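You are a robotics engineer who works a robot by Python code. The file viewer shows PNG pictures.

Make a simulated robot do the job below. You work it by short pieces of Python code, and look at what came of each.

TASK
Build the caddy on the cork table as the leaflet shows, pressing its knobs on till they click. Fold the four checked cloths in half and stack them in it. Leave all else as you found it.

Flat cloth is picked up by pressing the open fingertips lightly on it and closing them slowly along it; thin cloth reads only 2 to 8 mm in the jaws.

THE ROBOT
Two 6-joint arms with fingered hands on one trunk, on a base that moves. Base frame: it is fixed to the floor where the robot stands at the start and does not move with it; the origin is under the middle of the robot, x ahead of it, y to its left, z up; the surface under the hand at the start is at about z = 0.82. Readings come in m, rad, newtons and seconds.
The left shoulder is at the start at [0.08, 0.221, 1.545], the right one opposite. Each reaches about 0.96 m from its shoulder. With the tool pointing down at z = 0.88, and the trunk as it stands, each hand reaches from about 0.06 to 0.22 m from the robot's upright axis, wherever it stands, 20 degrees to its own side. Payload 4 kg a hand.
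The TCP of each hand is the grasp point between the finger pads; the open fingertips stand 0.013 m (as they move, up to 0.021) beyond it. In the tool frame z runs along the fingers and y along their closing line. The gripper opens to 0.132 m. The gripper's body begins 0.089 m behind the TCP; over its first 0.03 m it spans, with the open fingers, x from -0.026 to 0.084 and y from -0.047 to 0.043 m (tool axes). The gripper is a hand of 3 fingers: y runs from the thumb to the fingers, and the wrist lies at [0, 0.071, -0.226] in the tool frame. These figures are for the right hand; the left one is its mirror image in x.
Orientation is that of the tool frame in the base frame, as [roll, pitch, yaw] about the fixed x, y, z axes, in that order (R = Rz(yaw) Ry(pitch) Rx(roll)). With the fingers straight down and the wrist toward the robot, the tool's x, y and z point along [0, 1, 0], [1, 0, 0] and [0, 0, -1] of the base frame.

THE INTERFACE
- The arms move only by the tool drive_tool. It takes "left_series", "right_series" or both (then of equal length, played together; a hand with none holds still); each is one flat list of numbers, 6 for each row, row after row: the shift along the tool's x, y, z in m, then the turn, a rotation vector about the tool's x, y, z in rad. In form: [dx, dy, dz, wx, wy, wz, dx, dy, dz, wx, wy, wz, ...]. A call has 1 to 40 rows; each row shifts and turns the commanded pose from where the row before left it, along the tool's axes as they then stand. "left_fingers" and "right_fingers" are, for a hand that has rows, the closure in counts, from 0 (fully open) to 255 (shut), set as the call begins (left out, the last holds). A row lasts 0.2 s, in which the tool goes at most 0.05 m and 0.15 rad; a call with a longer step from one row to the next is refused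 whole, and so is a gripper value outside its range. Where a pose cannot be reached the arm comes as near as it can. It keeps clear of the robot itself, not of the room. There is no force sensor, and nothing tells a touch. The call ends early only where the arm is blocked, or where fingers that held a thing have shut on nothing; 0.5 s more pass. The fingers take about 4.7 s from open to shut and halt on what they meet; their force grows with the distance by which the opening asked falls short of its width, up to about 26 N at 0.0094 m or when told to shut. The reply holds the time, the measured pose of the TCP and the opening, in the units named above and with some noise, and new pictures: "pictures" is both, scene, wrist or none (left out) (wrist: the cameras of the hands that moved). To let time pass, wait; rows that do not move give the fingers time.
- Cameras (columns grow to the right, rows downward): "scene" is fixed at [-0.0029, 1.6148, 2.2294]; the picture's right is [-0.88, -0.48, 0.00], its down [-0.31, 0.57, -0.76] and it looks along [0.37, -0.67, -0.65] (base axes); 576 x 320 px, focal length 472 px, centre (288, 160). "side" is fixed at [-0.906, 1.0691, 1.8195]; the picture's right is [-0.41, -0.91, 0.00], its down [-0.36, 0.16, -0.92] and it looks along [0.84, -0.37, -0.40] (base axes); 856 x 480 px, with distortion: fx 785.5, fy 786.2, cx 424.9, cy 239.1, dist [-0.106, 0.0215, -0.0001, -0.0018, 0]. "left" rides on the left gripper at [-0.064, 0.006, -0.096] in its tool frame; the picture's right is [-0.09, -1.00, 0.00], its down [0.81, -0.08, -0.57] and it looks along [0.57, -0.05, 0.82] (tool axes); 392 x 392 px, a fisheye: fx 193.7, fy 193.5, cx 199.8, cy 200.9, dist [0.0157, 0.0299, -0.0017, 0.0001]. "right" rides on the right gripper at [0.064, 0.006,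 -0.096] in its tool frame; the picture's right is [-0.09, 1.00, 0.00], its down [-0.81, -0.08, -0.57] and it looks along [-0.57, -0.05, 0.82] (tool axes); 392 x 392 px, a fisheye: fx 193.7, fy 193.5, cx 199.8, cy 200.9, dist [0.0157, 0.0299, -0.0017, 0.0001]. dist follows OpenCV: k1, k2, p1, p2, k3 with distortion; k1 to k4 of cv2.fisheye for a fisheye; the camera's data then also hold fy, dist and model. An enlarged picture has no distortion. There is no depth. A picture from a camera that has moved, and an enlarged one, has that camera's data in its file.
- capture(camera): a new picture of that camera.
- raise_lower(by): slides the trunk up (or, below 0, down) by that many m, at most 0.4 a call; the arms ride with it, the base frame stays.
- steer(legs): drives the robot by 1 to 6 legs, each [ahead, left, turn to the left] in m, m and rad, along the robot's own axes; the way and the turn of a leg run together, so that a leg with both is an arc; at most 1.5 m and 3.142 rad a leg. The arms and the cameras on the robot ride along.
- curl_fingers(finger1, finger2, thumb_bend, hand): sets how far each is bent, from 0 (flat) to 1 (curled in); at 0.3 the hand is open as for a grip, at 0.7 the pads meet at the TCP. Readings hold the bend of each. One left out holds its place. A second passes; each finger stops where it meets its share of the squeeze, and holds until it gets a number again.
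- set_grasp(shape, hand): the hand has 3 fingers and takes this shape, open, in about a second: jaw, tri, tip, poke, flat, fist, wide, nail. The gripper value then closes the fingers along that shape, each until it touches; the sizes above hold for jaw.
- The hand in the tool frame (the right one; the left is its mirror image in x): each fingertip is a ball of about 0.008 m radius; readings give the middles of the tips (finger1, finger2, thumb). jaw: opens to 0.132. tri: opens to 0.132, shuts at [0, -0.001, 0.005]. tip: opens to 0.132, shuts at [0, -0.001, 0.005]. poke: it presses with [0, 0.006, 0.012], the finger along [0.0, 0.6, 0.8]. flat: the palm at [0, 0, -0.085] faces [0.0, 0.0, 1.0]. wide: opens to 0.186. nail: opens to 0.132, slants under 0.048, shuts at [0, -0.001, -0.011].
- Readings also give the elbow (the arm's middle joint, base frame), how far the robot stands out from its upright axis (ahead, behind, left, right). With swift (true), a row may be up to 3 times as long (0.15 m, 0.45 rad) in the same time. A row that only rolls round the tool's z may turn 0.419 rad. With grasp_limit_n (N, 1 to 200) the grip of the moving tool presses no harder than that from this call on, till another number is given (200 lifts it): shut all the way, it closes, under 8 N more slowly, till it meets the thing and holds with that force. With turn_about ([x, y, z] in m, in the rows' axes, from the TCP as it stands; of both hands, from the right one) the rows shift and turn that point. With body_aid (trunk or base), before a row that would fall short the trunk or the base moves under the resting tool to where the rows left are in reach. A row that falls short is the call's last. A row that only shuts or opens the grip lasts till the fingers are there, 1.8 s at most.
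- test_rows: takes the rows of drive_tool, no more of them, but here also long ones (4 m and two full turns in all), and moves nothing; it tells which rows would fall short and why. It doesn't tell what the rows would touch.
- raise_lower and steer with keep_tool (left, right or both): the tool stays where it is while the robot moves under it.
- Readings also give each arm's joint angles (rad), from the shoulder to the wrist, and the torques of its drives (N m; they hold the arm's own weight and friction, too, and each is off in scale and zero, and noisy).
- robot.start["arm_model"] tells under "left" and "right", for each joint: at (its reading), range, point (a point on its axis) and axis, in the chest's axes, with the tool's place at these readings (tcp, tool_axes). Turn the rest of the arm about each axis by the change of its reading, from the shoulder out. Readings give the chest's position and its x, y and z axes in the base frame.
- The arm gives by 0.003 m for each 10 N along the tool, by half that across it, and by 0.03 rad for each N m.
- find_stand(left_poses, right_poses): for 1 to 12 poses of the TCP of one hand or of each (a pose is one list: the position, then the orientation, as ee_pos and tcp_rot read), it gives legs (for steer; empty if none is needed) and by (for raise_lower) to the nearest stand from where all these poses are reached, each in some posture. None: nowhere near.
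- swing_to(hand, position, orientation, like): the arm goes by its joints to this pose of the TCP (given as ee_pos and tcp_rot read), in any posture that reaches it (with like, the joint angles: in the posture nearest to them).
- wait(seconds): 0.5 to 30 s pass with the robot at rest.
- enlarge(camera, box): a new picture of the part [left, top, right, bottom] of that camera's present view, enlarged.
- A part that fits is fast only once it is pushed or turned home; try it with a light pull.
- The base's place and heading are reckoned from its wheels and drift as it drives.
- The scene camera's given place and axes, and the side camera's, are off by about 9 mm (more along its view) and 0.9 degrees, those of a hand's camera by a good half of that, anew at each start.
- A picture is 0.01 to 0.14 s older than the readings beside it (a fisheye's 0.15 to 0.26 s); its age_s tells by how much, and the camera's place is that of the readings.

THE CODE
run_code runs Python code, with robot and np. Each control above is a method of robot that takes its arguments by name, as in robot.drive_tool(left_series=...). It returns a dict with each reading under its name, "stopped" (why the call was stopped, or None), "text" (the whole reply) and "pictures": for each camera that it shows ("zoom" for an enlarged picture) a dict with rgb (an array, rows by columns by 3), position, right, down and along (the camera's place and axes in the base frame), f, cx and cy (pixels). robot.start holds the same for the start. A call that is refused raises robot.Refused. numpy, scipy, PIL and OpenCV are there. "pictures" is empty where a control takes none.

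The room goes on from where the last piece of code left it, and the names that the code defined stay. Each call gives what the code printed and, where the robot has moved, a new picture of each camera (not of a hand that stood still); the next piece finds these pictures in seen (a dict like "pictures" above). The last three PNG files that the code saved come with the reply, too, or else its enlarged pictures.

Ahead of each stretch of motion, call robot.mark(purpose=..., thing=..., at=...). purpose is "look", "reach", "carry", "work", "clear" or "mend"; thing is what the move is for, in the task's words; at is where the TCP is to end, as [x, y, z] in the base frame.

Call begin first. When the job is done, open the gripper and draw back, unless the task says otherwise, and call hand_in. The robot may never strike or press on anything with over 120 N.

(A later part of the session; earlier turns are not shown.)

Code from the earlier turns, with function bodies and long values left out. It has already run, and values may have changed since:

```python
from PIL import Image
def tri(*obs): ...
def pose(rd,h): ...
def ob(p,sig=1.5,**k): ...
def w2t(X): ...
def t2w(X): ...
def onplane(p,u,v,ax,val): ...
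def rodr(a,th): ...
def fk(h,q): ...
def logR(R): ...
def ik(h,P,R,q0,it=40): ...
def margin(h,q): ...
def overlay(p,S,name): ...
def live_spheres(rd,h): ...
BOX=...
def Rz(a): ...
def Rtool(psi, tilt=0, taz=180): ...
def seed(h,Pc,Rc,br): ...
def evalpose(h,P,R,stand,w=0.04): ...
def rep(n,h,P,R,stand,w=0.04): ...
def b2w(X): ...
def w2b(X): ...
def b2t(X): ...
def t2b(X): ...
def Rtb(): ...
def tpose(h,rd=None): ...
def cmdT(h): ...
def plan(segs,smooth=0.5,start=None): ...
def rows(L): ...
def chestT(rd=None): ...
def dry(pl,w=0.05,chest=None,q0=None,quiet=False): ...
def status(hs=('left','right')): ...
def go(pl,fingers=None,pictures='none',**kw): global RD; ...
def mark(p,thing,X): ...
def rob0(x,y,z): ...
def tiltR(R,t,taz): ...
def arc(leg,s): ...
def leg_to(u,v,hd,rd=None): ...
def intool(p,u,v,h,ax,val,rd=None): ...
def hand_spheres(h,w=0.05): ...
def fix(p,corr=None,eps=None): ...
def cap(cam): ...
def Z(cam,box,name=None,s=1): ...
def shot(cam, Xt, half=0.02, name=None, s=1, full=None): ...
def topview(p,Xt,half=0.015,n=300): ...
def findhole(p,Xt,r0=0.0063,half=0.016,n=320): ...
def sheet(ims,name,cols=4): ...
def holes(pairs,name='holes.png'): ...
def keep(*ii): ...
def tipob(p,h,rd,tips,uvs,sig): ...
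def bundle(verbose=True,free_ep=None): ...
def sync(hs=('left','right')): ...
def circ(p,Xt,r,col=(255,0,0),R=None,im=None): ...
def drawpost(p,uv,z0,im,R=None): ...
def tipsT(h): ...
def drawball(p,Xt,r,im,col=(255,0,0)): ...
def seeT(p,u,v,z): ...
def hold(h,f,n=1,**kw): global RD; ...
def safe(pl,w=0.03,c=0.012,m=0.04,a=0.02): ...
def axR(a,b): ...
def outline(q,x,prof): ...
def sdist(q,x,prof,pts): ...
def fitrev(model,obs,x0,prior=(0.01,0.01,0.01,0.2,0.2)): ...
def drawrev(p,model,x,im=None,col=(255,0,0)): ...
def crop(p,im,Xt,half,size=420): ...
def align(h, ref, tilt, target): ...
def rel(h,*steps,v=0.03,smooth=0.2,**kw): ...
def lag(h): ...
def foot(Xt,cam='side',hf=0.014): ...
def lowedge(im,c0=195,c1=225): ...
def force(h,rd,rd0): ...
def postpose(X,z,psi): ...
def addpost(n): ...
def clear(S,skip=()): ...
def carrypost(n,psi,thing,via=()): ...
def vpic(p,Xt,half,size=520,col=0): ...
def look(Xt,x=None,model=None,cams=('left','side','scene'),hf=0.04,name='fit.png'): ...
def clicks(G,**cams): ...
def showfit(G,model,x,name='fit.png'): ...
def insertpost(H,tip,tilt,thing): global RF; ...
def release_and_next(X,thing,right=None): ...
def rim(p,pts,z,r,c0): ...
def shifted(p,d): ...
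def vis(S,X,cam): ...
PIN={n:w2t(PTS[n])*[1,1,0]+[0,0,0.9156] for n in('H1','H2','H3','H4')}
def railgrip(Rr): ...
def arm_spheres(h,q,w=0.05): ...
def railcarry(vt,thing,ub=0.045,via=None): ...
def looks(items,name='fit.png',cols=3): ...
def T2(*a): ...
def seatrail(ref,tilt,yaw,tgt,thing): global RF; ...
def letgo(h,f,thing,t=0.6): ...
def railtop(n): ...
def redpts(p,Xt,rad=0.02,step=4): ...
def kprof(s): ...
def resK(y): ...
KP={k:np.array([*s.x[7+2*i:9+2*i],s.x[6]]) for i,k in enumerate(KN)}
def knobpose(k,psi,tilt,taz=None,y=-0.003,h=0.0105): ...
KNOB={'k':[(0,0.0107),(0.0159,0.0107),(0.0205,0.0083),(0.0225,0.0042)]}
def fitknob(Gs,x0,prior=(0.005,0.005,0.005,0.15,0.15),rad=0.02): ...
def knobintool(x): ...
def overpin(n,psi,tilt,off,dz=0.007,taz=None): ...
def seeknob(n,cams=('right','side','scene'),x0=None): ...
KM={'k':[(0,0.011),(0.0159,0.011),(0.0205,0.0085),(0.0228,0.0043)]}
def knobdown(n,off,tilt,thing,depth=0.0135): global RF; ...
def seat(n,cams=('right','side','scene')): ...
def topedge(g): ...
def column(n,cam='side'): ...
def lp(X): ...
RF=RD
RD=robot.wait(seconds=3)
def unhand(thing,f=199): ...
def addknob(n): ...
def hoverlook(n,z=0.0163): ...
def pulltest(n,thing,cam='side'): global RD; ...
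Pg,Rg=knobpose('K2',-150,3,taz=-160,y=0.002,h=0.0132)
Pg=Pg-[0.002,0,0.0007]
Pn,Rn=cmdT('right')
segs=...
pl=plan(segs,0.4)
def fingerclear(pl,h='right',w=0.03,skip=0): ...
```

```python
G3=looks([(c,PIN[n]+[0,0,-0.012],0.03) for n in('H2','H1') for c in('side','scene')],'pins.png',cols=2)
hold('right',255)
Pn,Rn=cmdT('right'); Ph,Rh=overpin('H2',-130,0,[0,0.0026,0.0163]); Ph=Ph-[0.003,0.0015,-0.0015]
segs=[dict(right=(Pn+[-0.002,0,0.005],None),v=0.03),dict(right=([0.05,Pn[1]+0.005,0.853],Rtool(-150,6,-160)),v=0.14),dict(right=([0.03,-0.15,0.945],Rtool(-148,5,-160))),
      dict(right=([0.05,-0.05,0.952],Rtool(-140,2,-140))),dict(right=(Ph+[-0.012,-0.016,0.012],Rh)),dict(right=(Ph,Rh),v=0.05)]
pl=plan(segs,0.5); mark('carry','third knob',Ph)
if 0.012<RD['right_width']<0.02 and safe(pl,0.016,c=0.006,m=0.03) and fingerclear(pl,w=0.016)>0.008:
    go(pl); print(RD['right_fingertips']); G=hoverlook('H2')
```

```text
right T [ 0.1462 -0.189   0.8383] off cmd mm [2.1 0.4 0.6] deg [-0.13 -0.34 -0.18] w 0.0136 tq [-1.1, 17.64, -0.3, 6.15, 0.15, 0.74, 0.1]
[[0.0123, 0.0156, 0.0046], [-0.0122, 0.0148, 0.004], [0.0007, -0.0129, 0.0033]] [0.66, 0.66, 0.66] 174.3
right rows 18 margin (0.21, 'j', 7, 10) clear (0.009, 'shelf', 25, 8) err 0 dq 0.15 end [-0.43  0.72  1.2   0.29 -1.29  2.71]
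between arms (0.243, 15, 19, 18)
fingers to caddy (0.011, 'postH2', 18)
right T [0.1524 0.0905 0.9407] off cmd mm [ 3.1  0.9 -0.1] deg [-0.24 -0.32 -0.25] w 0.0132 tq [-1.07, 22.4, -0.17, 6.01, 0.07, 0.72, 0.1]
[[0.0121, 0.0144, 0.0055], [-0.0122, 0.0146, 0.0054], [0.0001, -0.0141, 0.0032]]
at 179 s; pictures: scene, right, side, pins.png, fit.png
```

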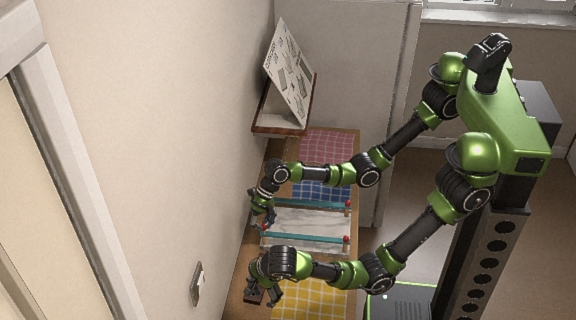

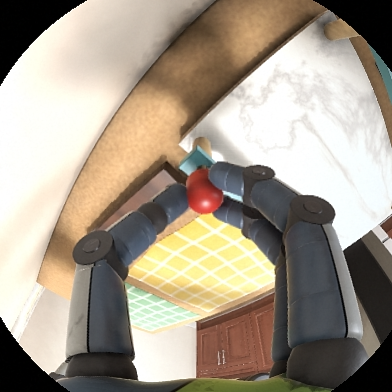

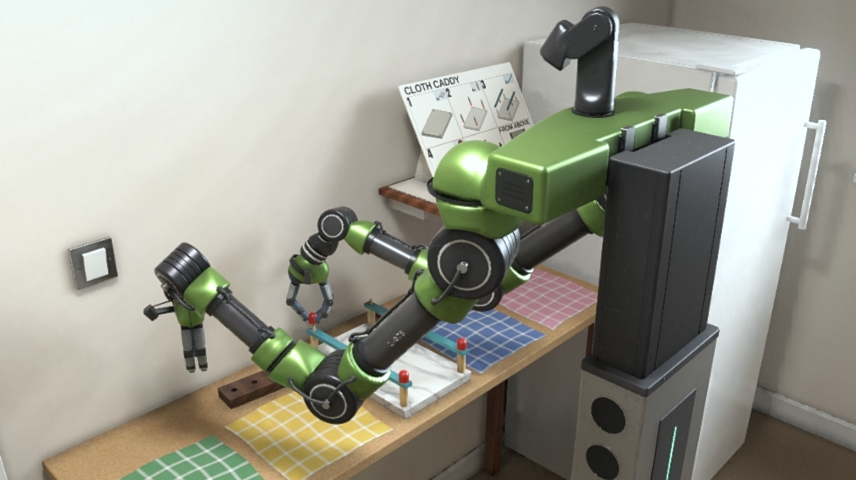

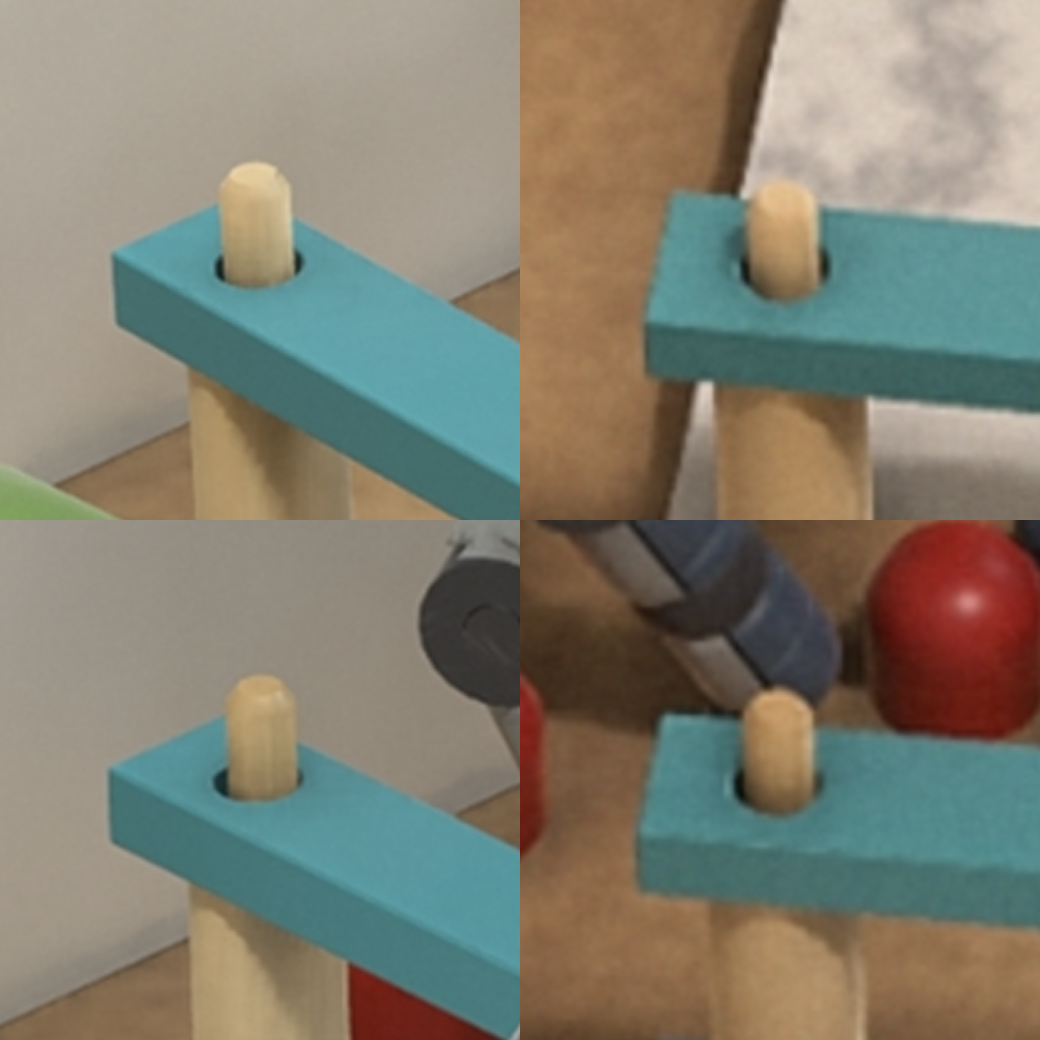

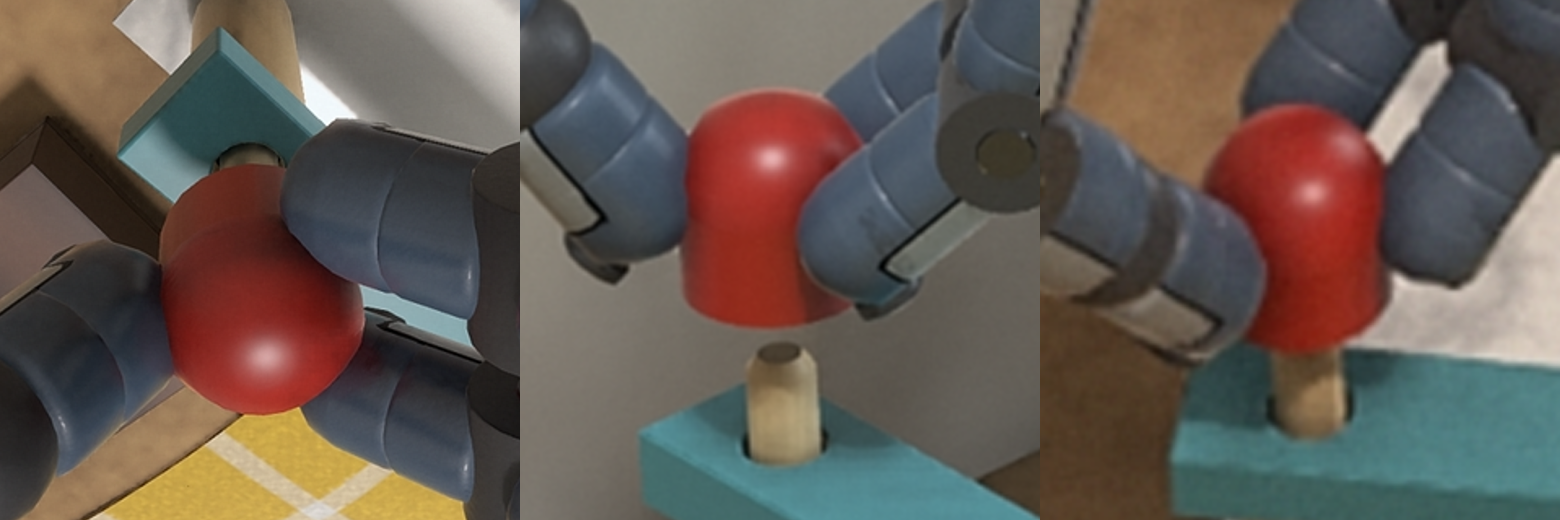

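```python
Gk=G; G=G3; a=T2((0,255,173),(1,783,196))[0]; b=T2((2,261,686),(3,778,703))[0]; print(a,b); G=Gk
PIN['H2']=np.r_[a[:2],0.916]; PIN['H1']=np.r_[b[:2],0.916]
ob3=clicks(G,right=dict(k=[(262,414),(160,245),(172,365),(363,310),(248,164),(192,188),(205,397),(335,383),(162,300)]),
 side=dict(k=[(770,90),(715,105),(686,152),(828,104),(858,138),(770,327),(682,280),(684,250),(720,320),(835,315)]),
 scene=dict(k=[(1295,104),(1235,128),(1206,180),(1355,124),(1383,175),(1391,280),(1375,320),(1310,351),(1252,338)]))
hs_=seeT(G['side'],786-520,443,0.9036); hr_=rim(G['right'],[(213,168),(224,150),(250,143),(275,150),(287,165)],0.9036,0.005,PIN['H2']); print(hs_,hr_)
ob3[0]=(shifted(ob3[0][0],hr_-hs_[:2]),ob3[0][1]); x0=np.r_[PIN['H2']+[0,0,0.008],0,0]; xs=[]
for obs in(ob3[1:],ob3):
    x=fitrev(KM,obs,x0); xs.append(x); print(np.round((x[:3]-PIN['H2'])*1000,1),np.round(np.degrees(x[3:]),1),knobintool(x))
x=np.mean(xs,0); sheet([drawrev(o[0],KM,x) for o in ob3],'pre.png',3)
if np.abs(xs[0]-xs[1])[:2].max()<0.0007 and np.abs(xs[0]-xs[1])[3:].max()<0.05:
    knobdown('H2',(x[:3]-PIN['H2'])*1000+[0.5,0.3,0],np.degrees(x[3:]),'third knob',depth=0.0265); G=seat('H2')
```

```text
[0.1499 0.0895 0.9159] [ 0.1498 -0.0903  0.9158]
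[0.1505 0.0892 0.9036] [0.1506 0.0894]
rms mm 0.36
[ 1.  -1.1  8.6] [-0.6 -1.2] (array([0.0001, 0.0026, 0.0161]), array([-0.9222,  0.2482]))
rms mm 0.33
[ 1.  -1.   8.5] [ 0.4 -1.4] (array([0.0001, 0.0025, 0.0162]), array([-0.4041,  1.1675]))
right rows 11 margin (0.29, 'j', 7, 0) clear (0.02, 'wall', 22, 3) err 0 dq 0.01 end [-0.43  0.71  1.12  0.31 -1.22  2.69]
between arms (0.243, 15, 19, 3)
right T [0.1528 0.0916 0.9153] off cmd mm [4.6 1.4 9.5] deg [-0.01 -0.64 -0.25] w 0.0156 tq [-0.67, 11.01, -0.39, -1.67, -0.66, -0.37, 0.05]
[[0.0128, 0.0131, 0.0038], [-0.0123, 0.013, 0.0034], [0.0001, -0.0123, 0.0022]] [16.8 19.1]
at 182 s; pictures: scene, right, side, pre.png, fit.png
```

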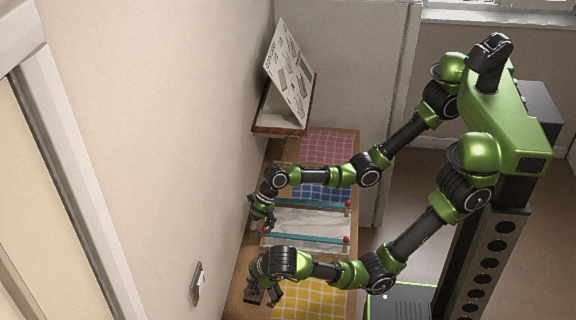

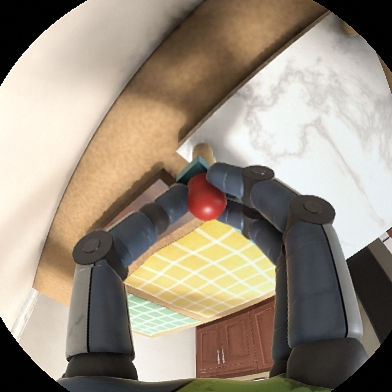

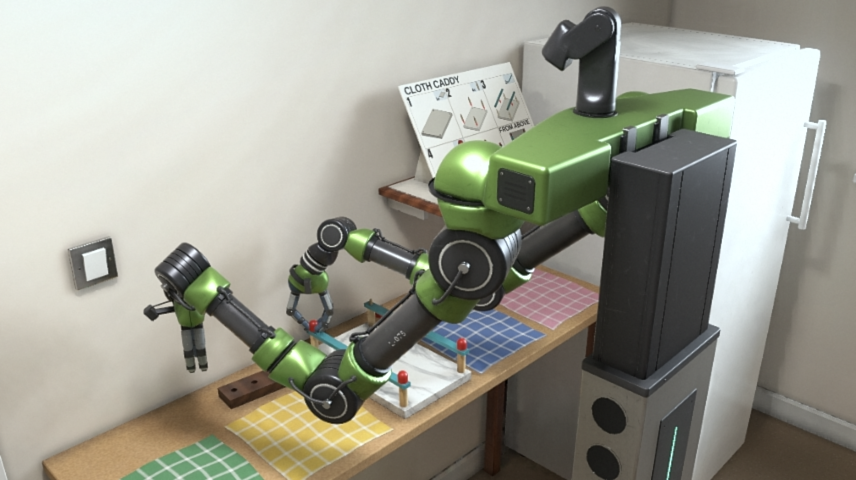

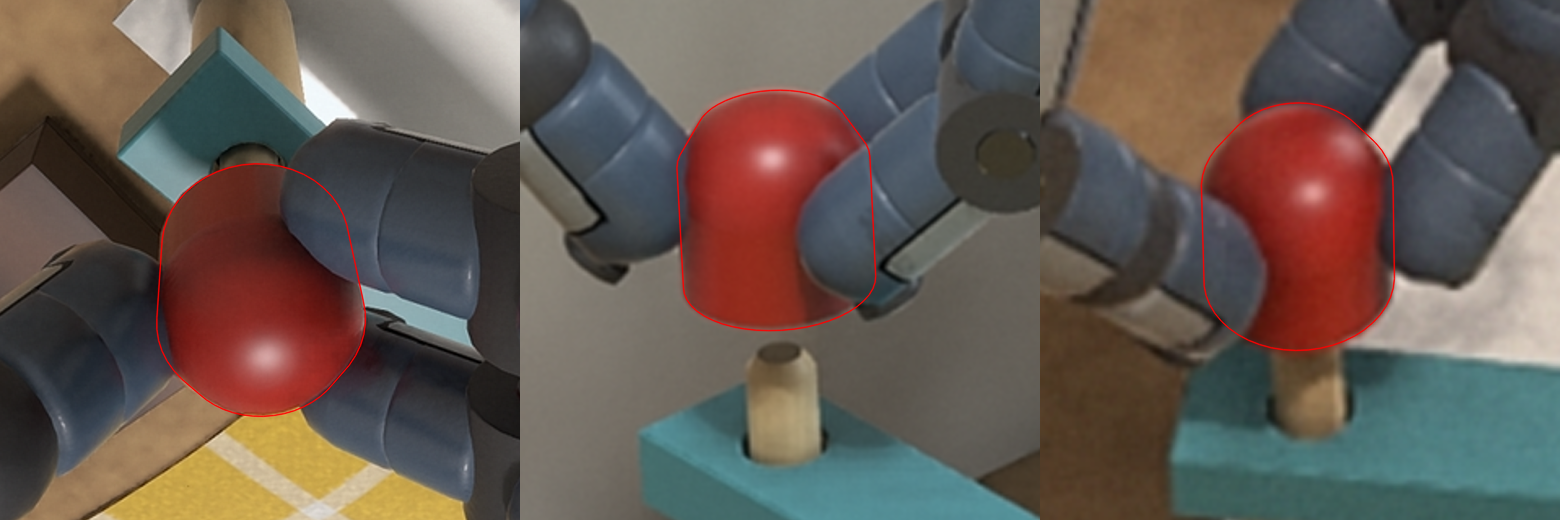

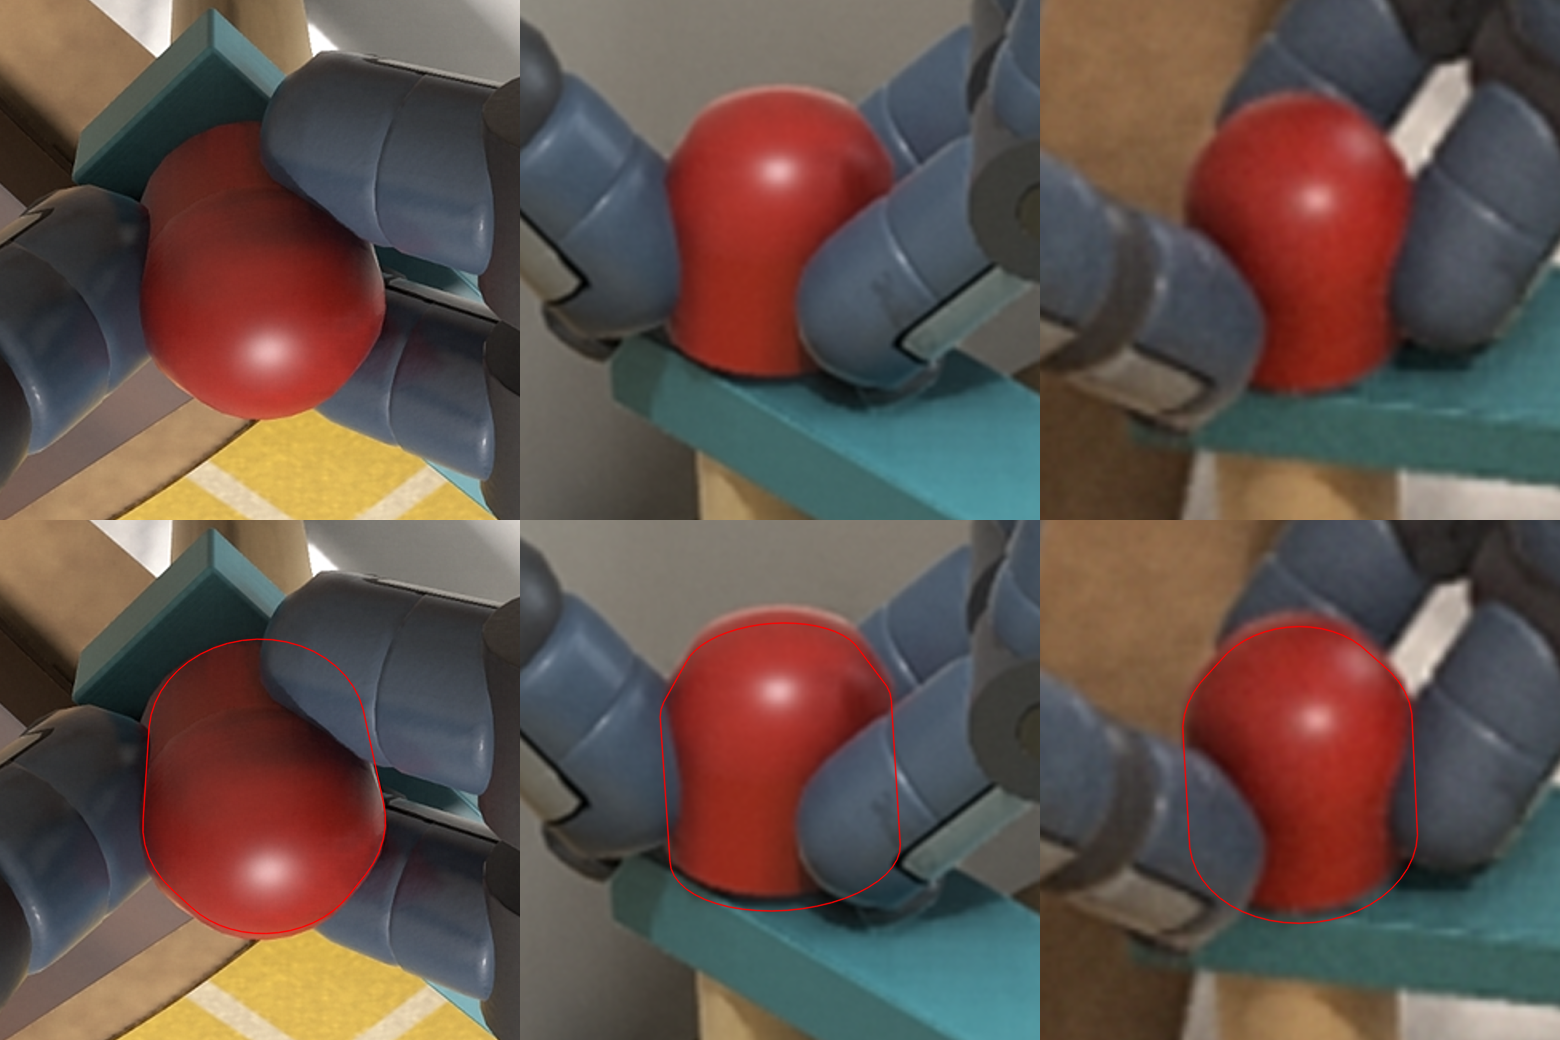

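```python
def shoulderpress(n,thing,over=0.017,h=0.0195):
    global RF
    Pn,Rn=cmdT('right'); up=lag('right')[2]+0.003; mark('work',thing,Pn+[0,0,up+0.008])
    go(plan([dict(right=(Pn+[0,0,up],None),t=0.3),dict(right=(None,None),t=0.45)],0.05),fingers={'right':211})
    P,R=tpose('right'); d=np.r_[PIN[n][:2],0.9053+h]-R@[0,0.0026,0.0042]-P
    rel('right',d,v=0.03); hold('right',255); RF=RD
    G=seat(n); Image.open('fit.png').save('pre.png')
    rel('right',[-0.0008,-0.0005,-over],v=0.025); print(RD['right_fingertips'],force('right',RD,RF)); return seat(n)
G=shoulderpress('H2','third knob')
```

```text
right T [0.1511 0.0904 0.9173] off cmd mm [ 2.9  0.1 -1. ] deg [-0.3  -0.1  -0.24] w 0.021 tq [-0.76, 22.37, -0.23, 6.12, 0.11, 0.58, 0.11]
right T [0.1518 0.0916 0.929 ] off cmd mm [ 3.   0.2 -1. ] deg [-0.3  -0.1  -0.24] w 0.0216 tq [-0.68, 23.4, -0.23, 5.68, 0.16, 0.76, 0.06]
right T [0.152  0.0914 0.9288] off cmd mm [ 3.1  0.1 -1.2] deg [-0.3  -0.1  -0.24] w 0.0148 tq [-1.24, 22.97, -0.37, 5.94, 0.08, 0.68, 0.1]
[[0.0111, 0.0143, 0.0041], [-0.0116, 0.0126, 0.0045], [-0.0006, -0.0125, 0.003]] [0.67, 0.67, 0.66] 185.4
right T [0.1516 0.0914 0.9159] off cmd mm [3.6 0.5 2.9] deg [-0.24 -0.29 -0.25] w 0.0152 tq [-1.34, 18.75, -0.36, 3.07, 0.03, 0.21, 0.12]
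[[0.0122, 0.0127, 0.0036], [-0.0116, 0.0126, 0.0045], [-0.0005, -0.0132, 0.0019]] [6.3 7.2]
at 187 s; pictures: scene, side, pre.png, fit.png
```

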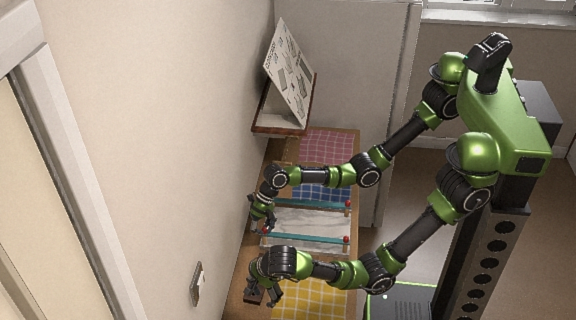

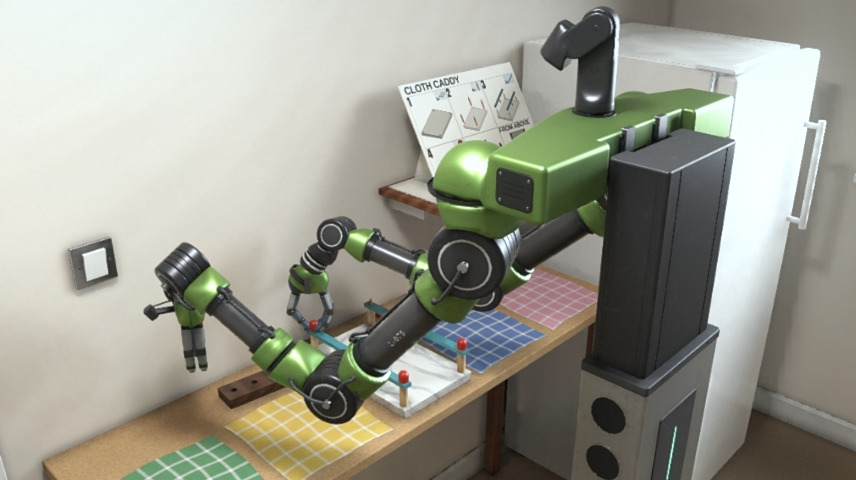

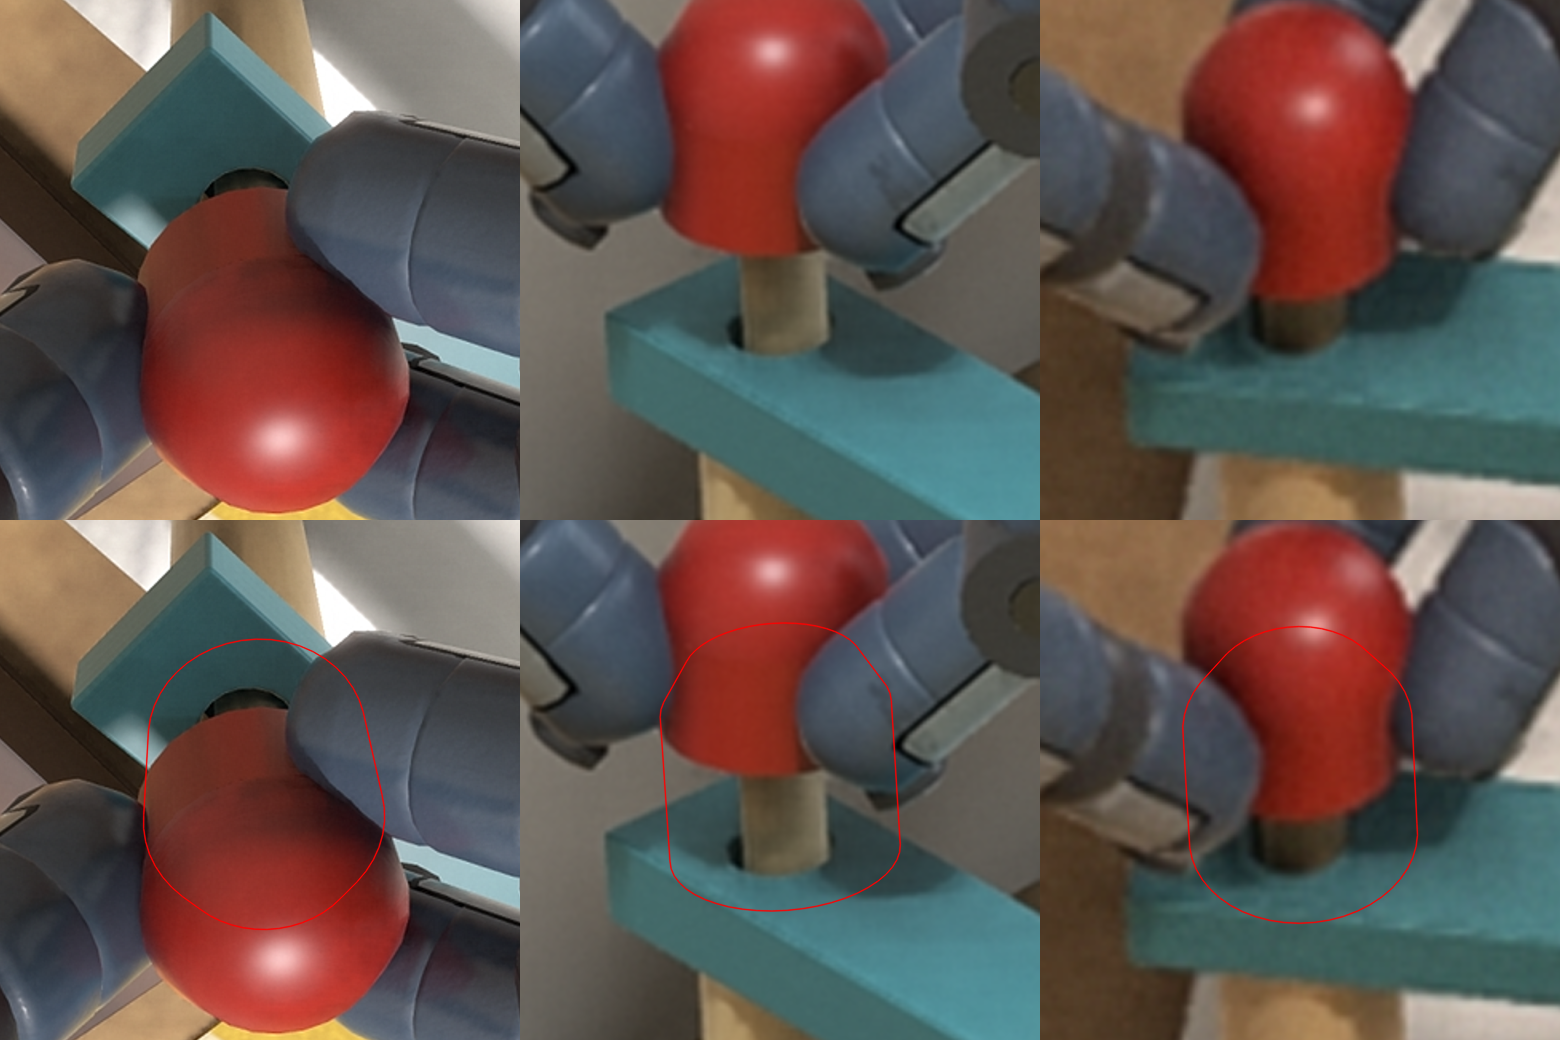

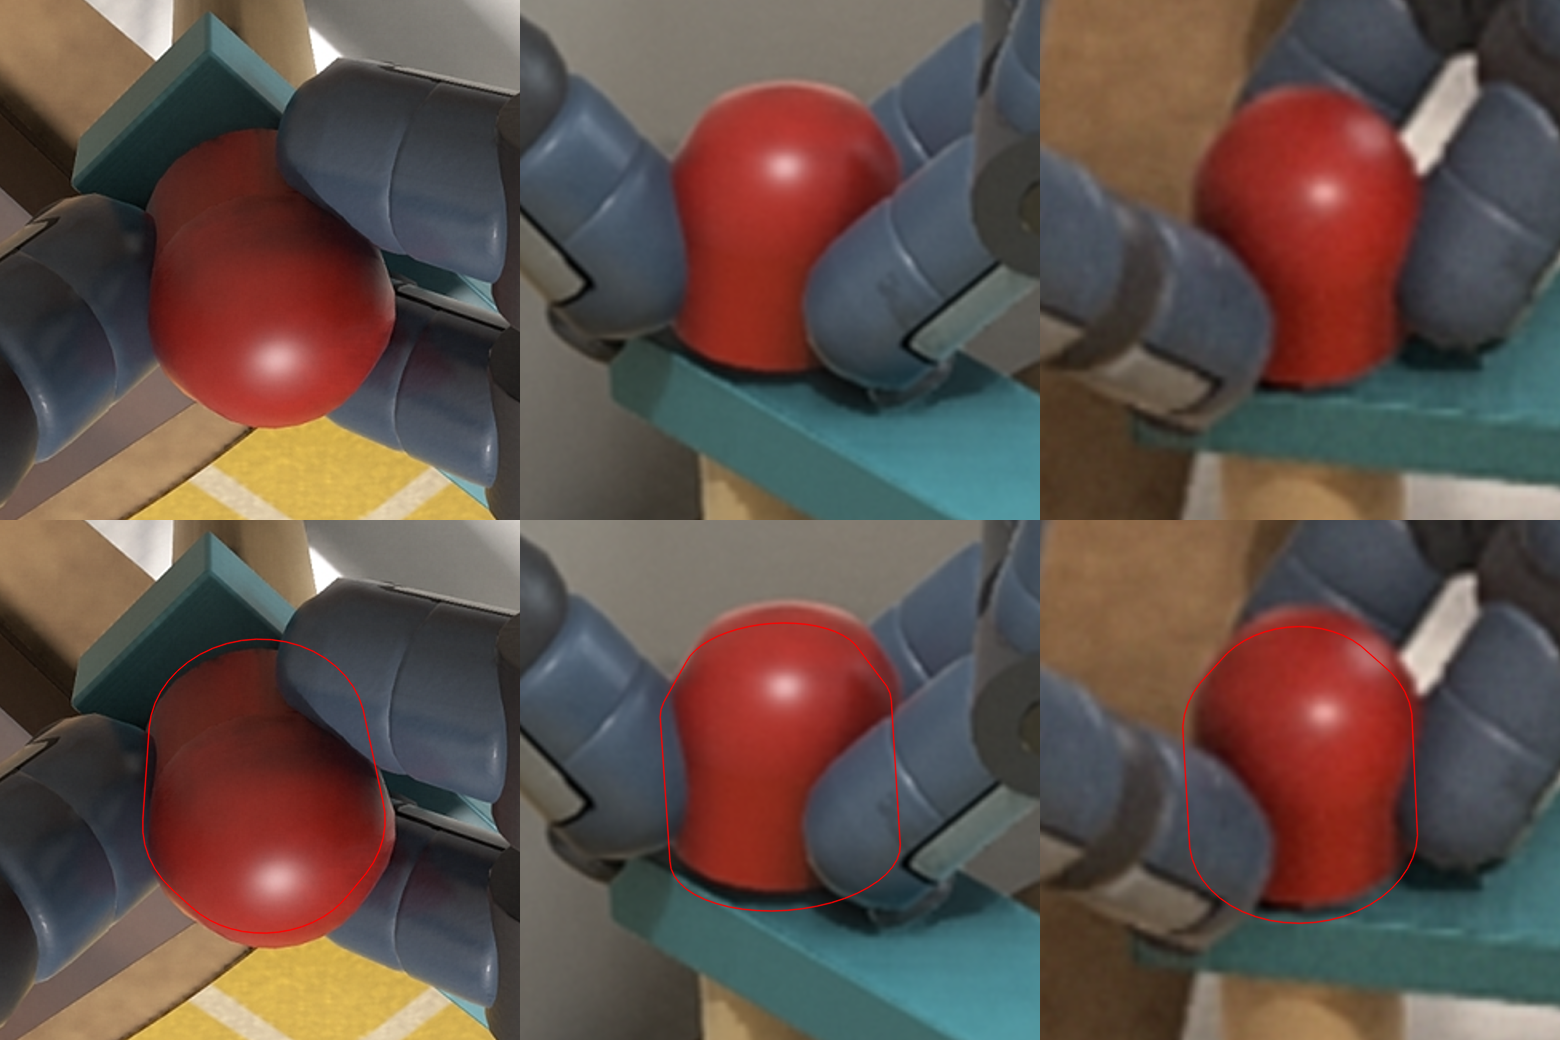

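```python
def toshoulder(n,thing,h=0.0195):
    global RF
    Pn,Rn=cmdT('right'); up=max(0,lag('right')[2])+0.003; mark('mend',thing,Pn+[0,0,up+0.01])
    go(plan([dict(right=(Pn+[0,0,up],None),t=0.3),dict(right=(None,None),t=0.7)],0.05),fingers={'right':198})
    P,R=tpose('right'); d=np.r_[PIN[n][:2],0.9053+h]-R@[0,0.0026,0.0042]-P
    if RD['right_width']>0.026:
        rel('right',d,v=0.03); hold('right',255); RF=RD
    return seat(n)
G=toshoulder('H2','third knob')
```

```text
right T [0.1505 0.0908 0.9181] off cmd mm [ 2.5 -0.  -0.8] deg [-0.22 -0.01 -0.24] w 0.0296 tq [-1.09, 23.26, -0.32, 5.83, 0.06, 0.71, 0.11]
right T [0.1521 0.0919 0.9285] off cmd mm [ 2.8  0.4 -1.3] deg [-0.3  -0.1  -0.24] w 0.0296 tq [-1.39, 23.46, -0.25, 6.11, 0.03, 0.6, 0.14]
right T [0.1525 0.0921 0.9301] off cmd mm [3.3 0.6 0.3] deg [-0.21 -0.17 -0.25] w 0.012 tq [-1.03, 20.86, -0.23, 4.66, 0.03, 0.38, 0.12]
[[0.0117, 0.0119, 0.0039], [-0.012, 0.0127, 0.0048], [-0.0006, -0.0124, 0.0026]] [0.68, 0.68, 0.67] 190.6
at 191 s; pictures: scene, right, side, fit.png
```

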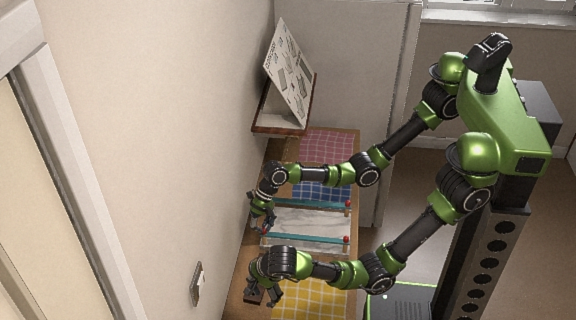

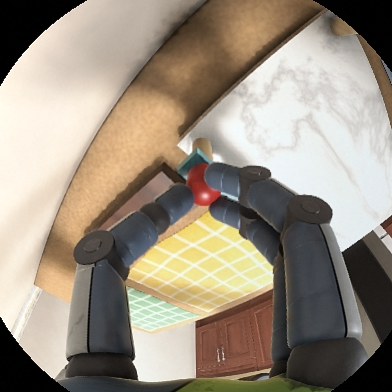

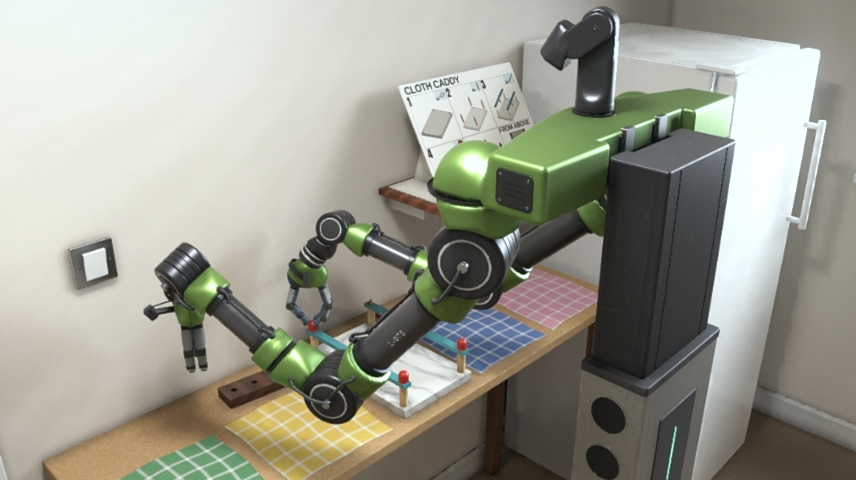

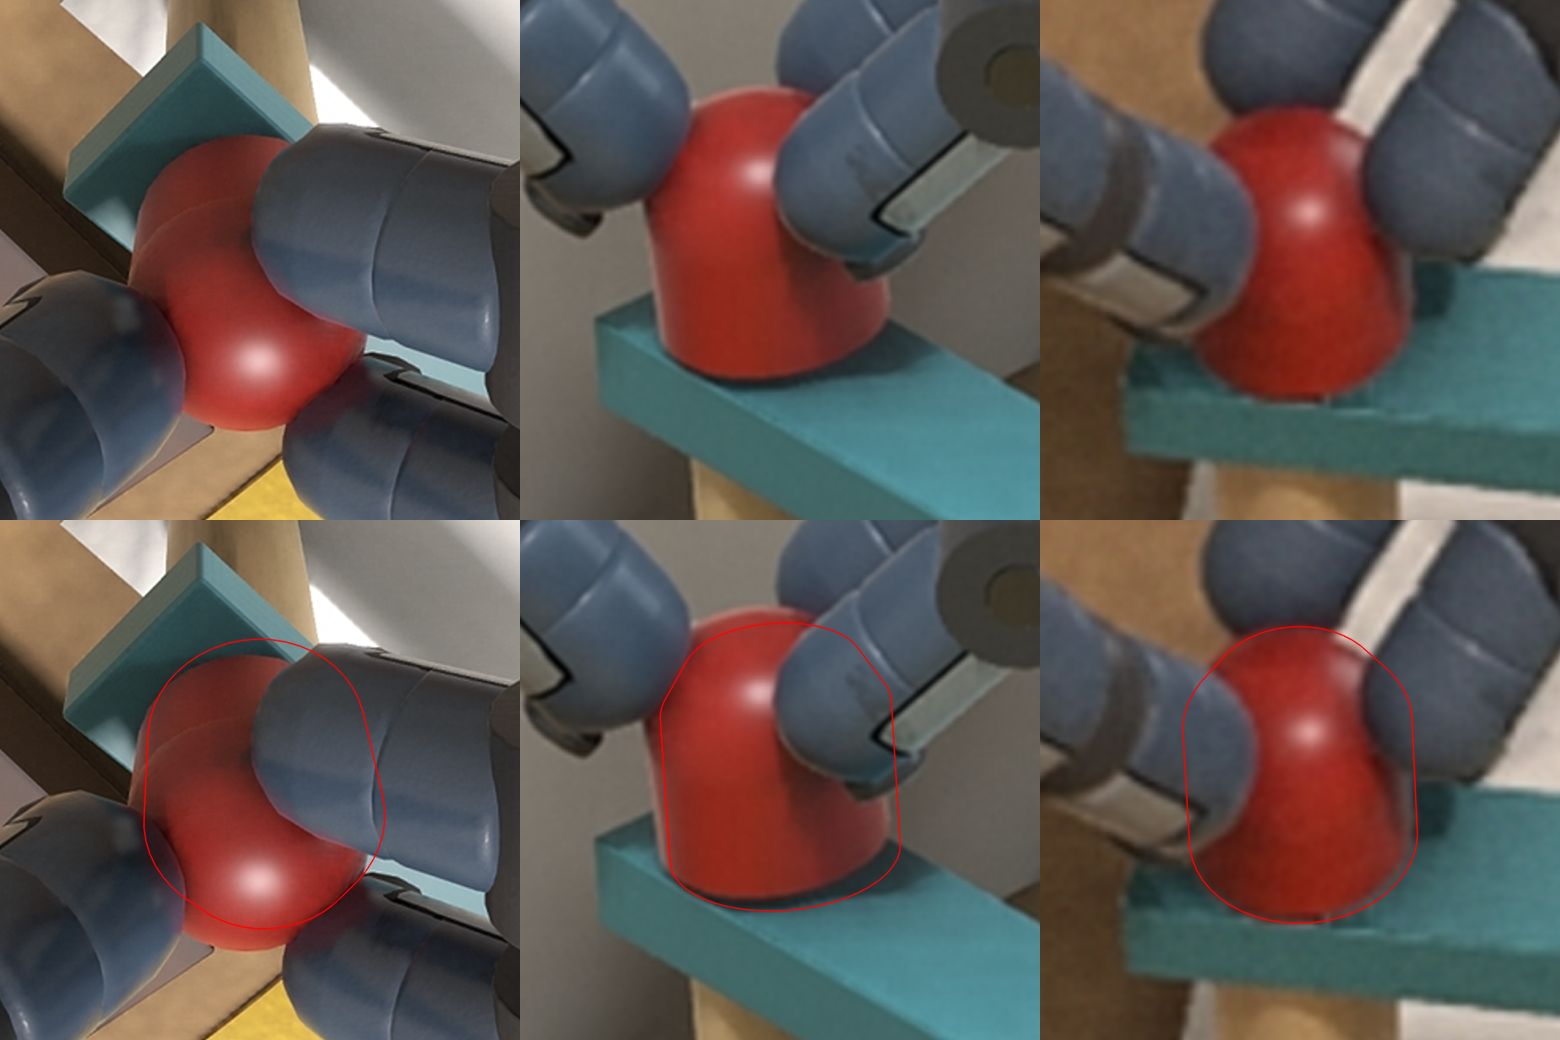

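```python
print(cmdT('right'), tpose('right'))
mark('work','third knob',np.array([0.1517,0.0916,0.913]))
rel('right',[-0.0008,-0.0005,-0.017],v=0.025)
print(force('right',RD,RF))
print(tpose('right'), lag('right'), RD.get('right',{}) if isinstance(RD,dict) else None)
G=seat('H2')
```

```text
(array([0.1492, 0.0915, 0.9298]), array([[ 0.7658, -0.6426, -0.0224],
       [-0.6428, -0.7661,  0.0023],
       [-0.0186,  0.0127, -0.9997]])) (array([0.1525, 0.0921, 0.9301]), array([[ 0.7631, -0.646 , -0.0195],
       [-0.6461, -0.7632, -0.0013],
       [-0.014 ,  0.0136, -0.9998]]))
right T [0.1529 0.0919 0.9262] off cmd mm [ 4.5  0.9 13.4] deg [ 0.08 -0.71 -0.25] w 0.0136 tq [-1.6, 6.72, -0.34, -4.34, -0.53, -0.51, 0.06]
[20.8 22.5]
(array([0.1529, 0.0919, 0.9262]), array([[ 0.7632, -0.6461, -0.01  ],
       [-0.6461, -0.7632,  0.0037],
       [-0.01  ,  0.0036, -0.9999]])) [0.0045 0.0009 0.0134] {}
at 192 s; pictures: scene, right, side, fit.png
```

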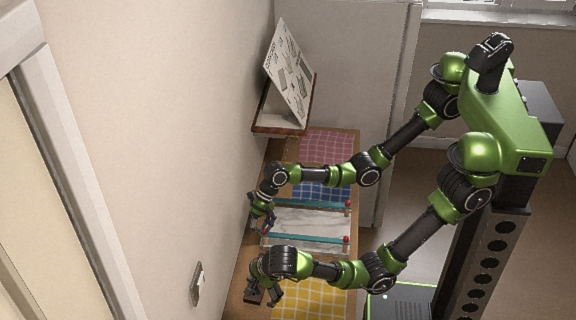

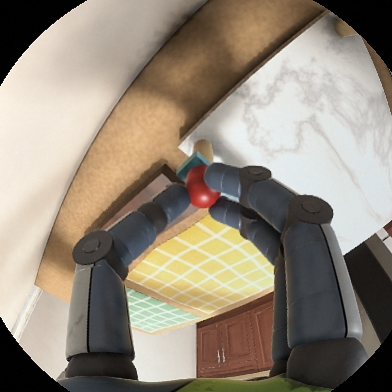

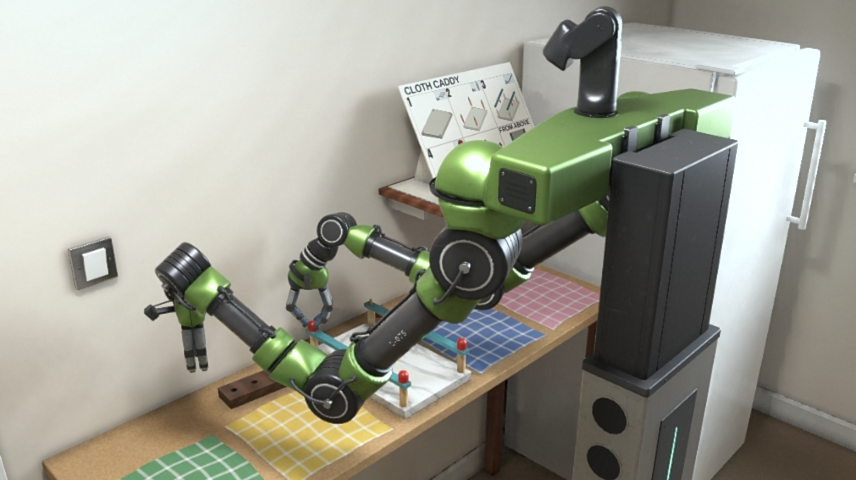

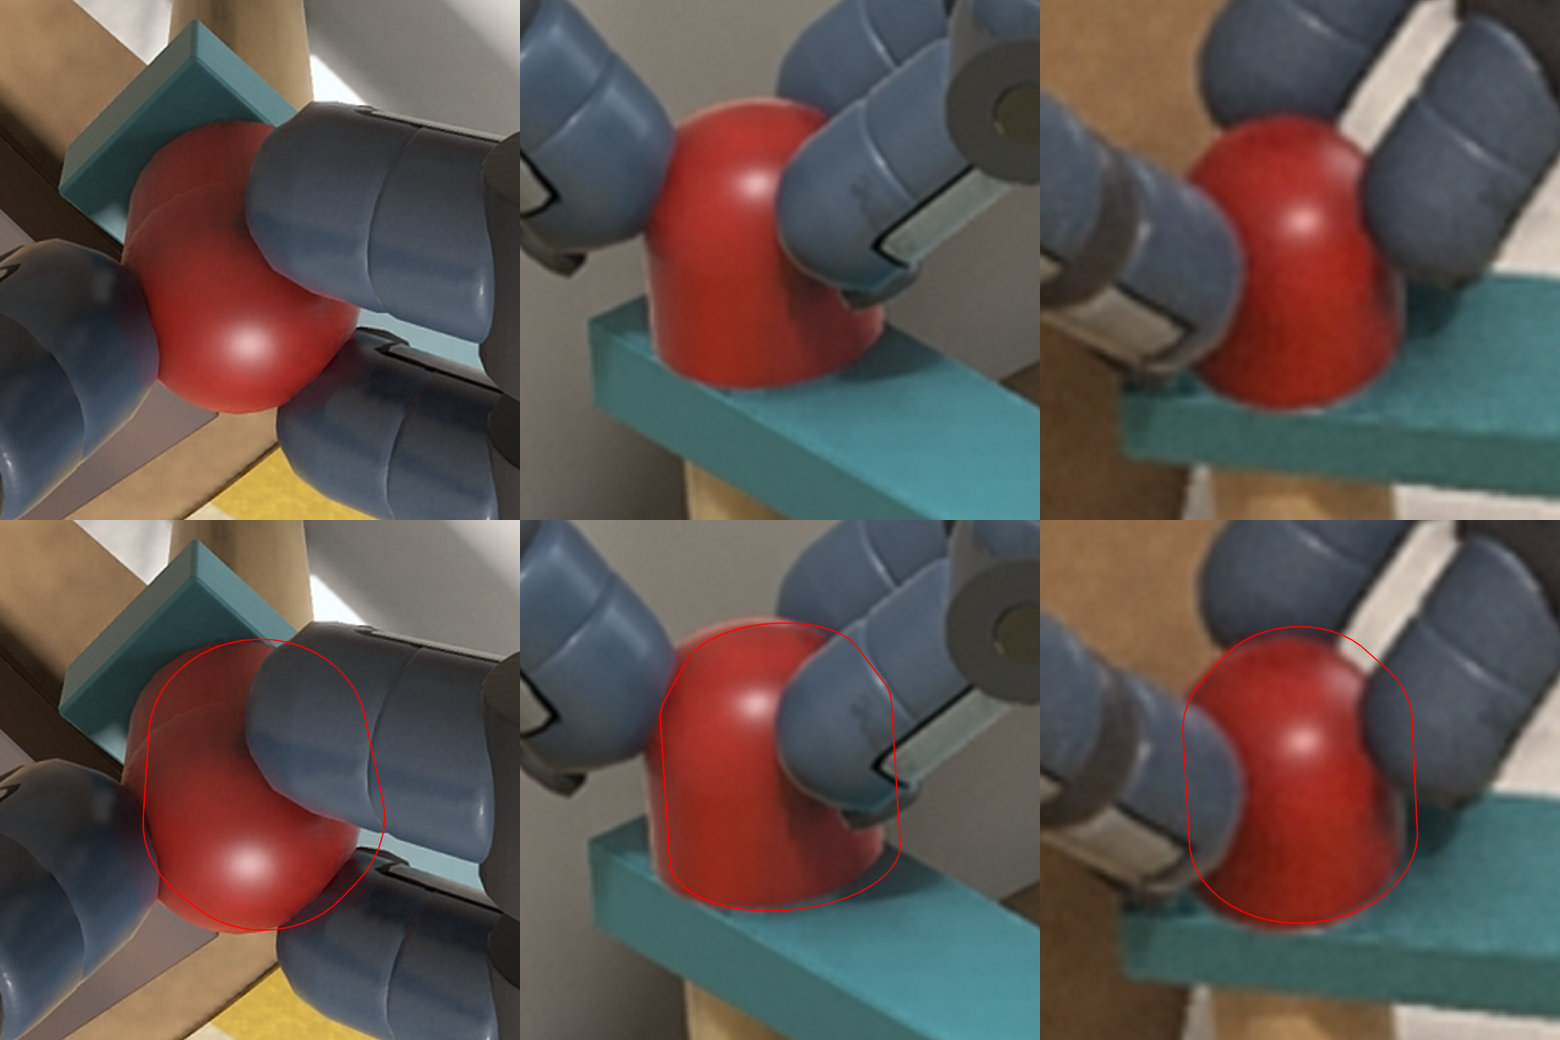

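```python
import inspect
print(tipsT('right'))
```

```text
[[0.1544 0.0755 0.9223]
 [0.1359 0.0907 0.9226]
 [0.1619 0.103  0.9235]]
at 192 s; pictures: none, as the robot has not moved
```

```python
mark('work','third knob',np.array([0.1517,0.0916,0.908]))
rel('right',[-0.0008,0,-0.006],v=0.025)
print(force('right',RD,RF)); print(tipsT('right'))
G=seat('H2')
```

```text
right T [0.1521 0.0921 0.9137] off cmd mm [4.5 1.1 6.9] deg [-0.17 -0.21 -0.25] w 0.0146 tq [-1.4, 12.71, -0.31, 0.49, -0.25, -0.13, 0.1]
[12.1 10.4]
[[0.1532 0.0743 0.9088]
 [0.1361 0.0915 0.9114]
 [0.163  0.1042 0.91  ]]
at 193 s; pictures: scene, right, side, fit.png
```

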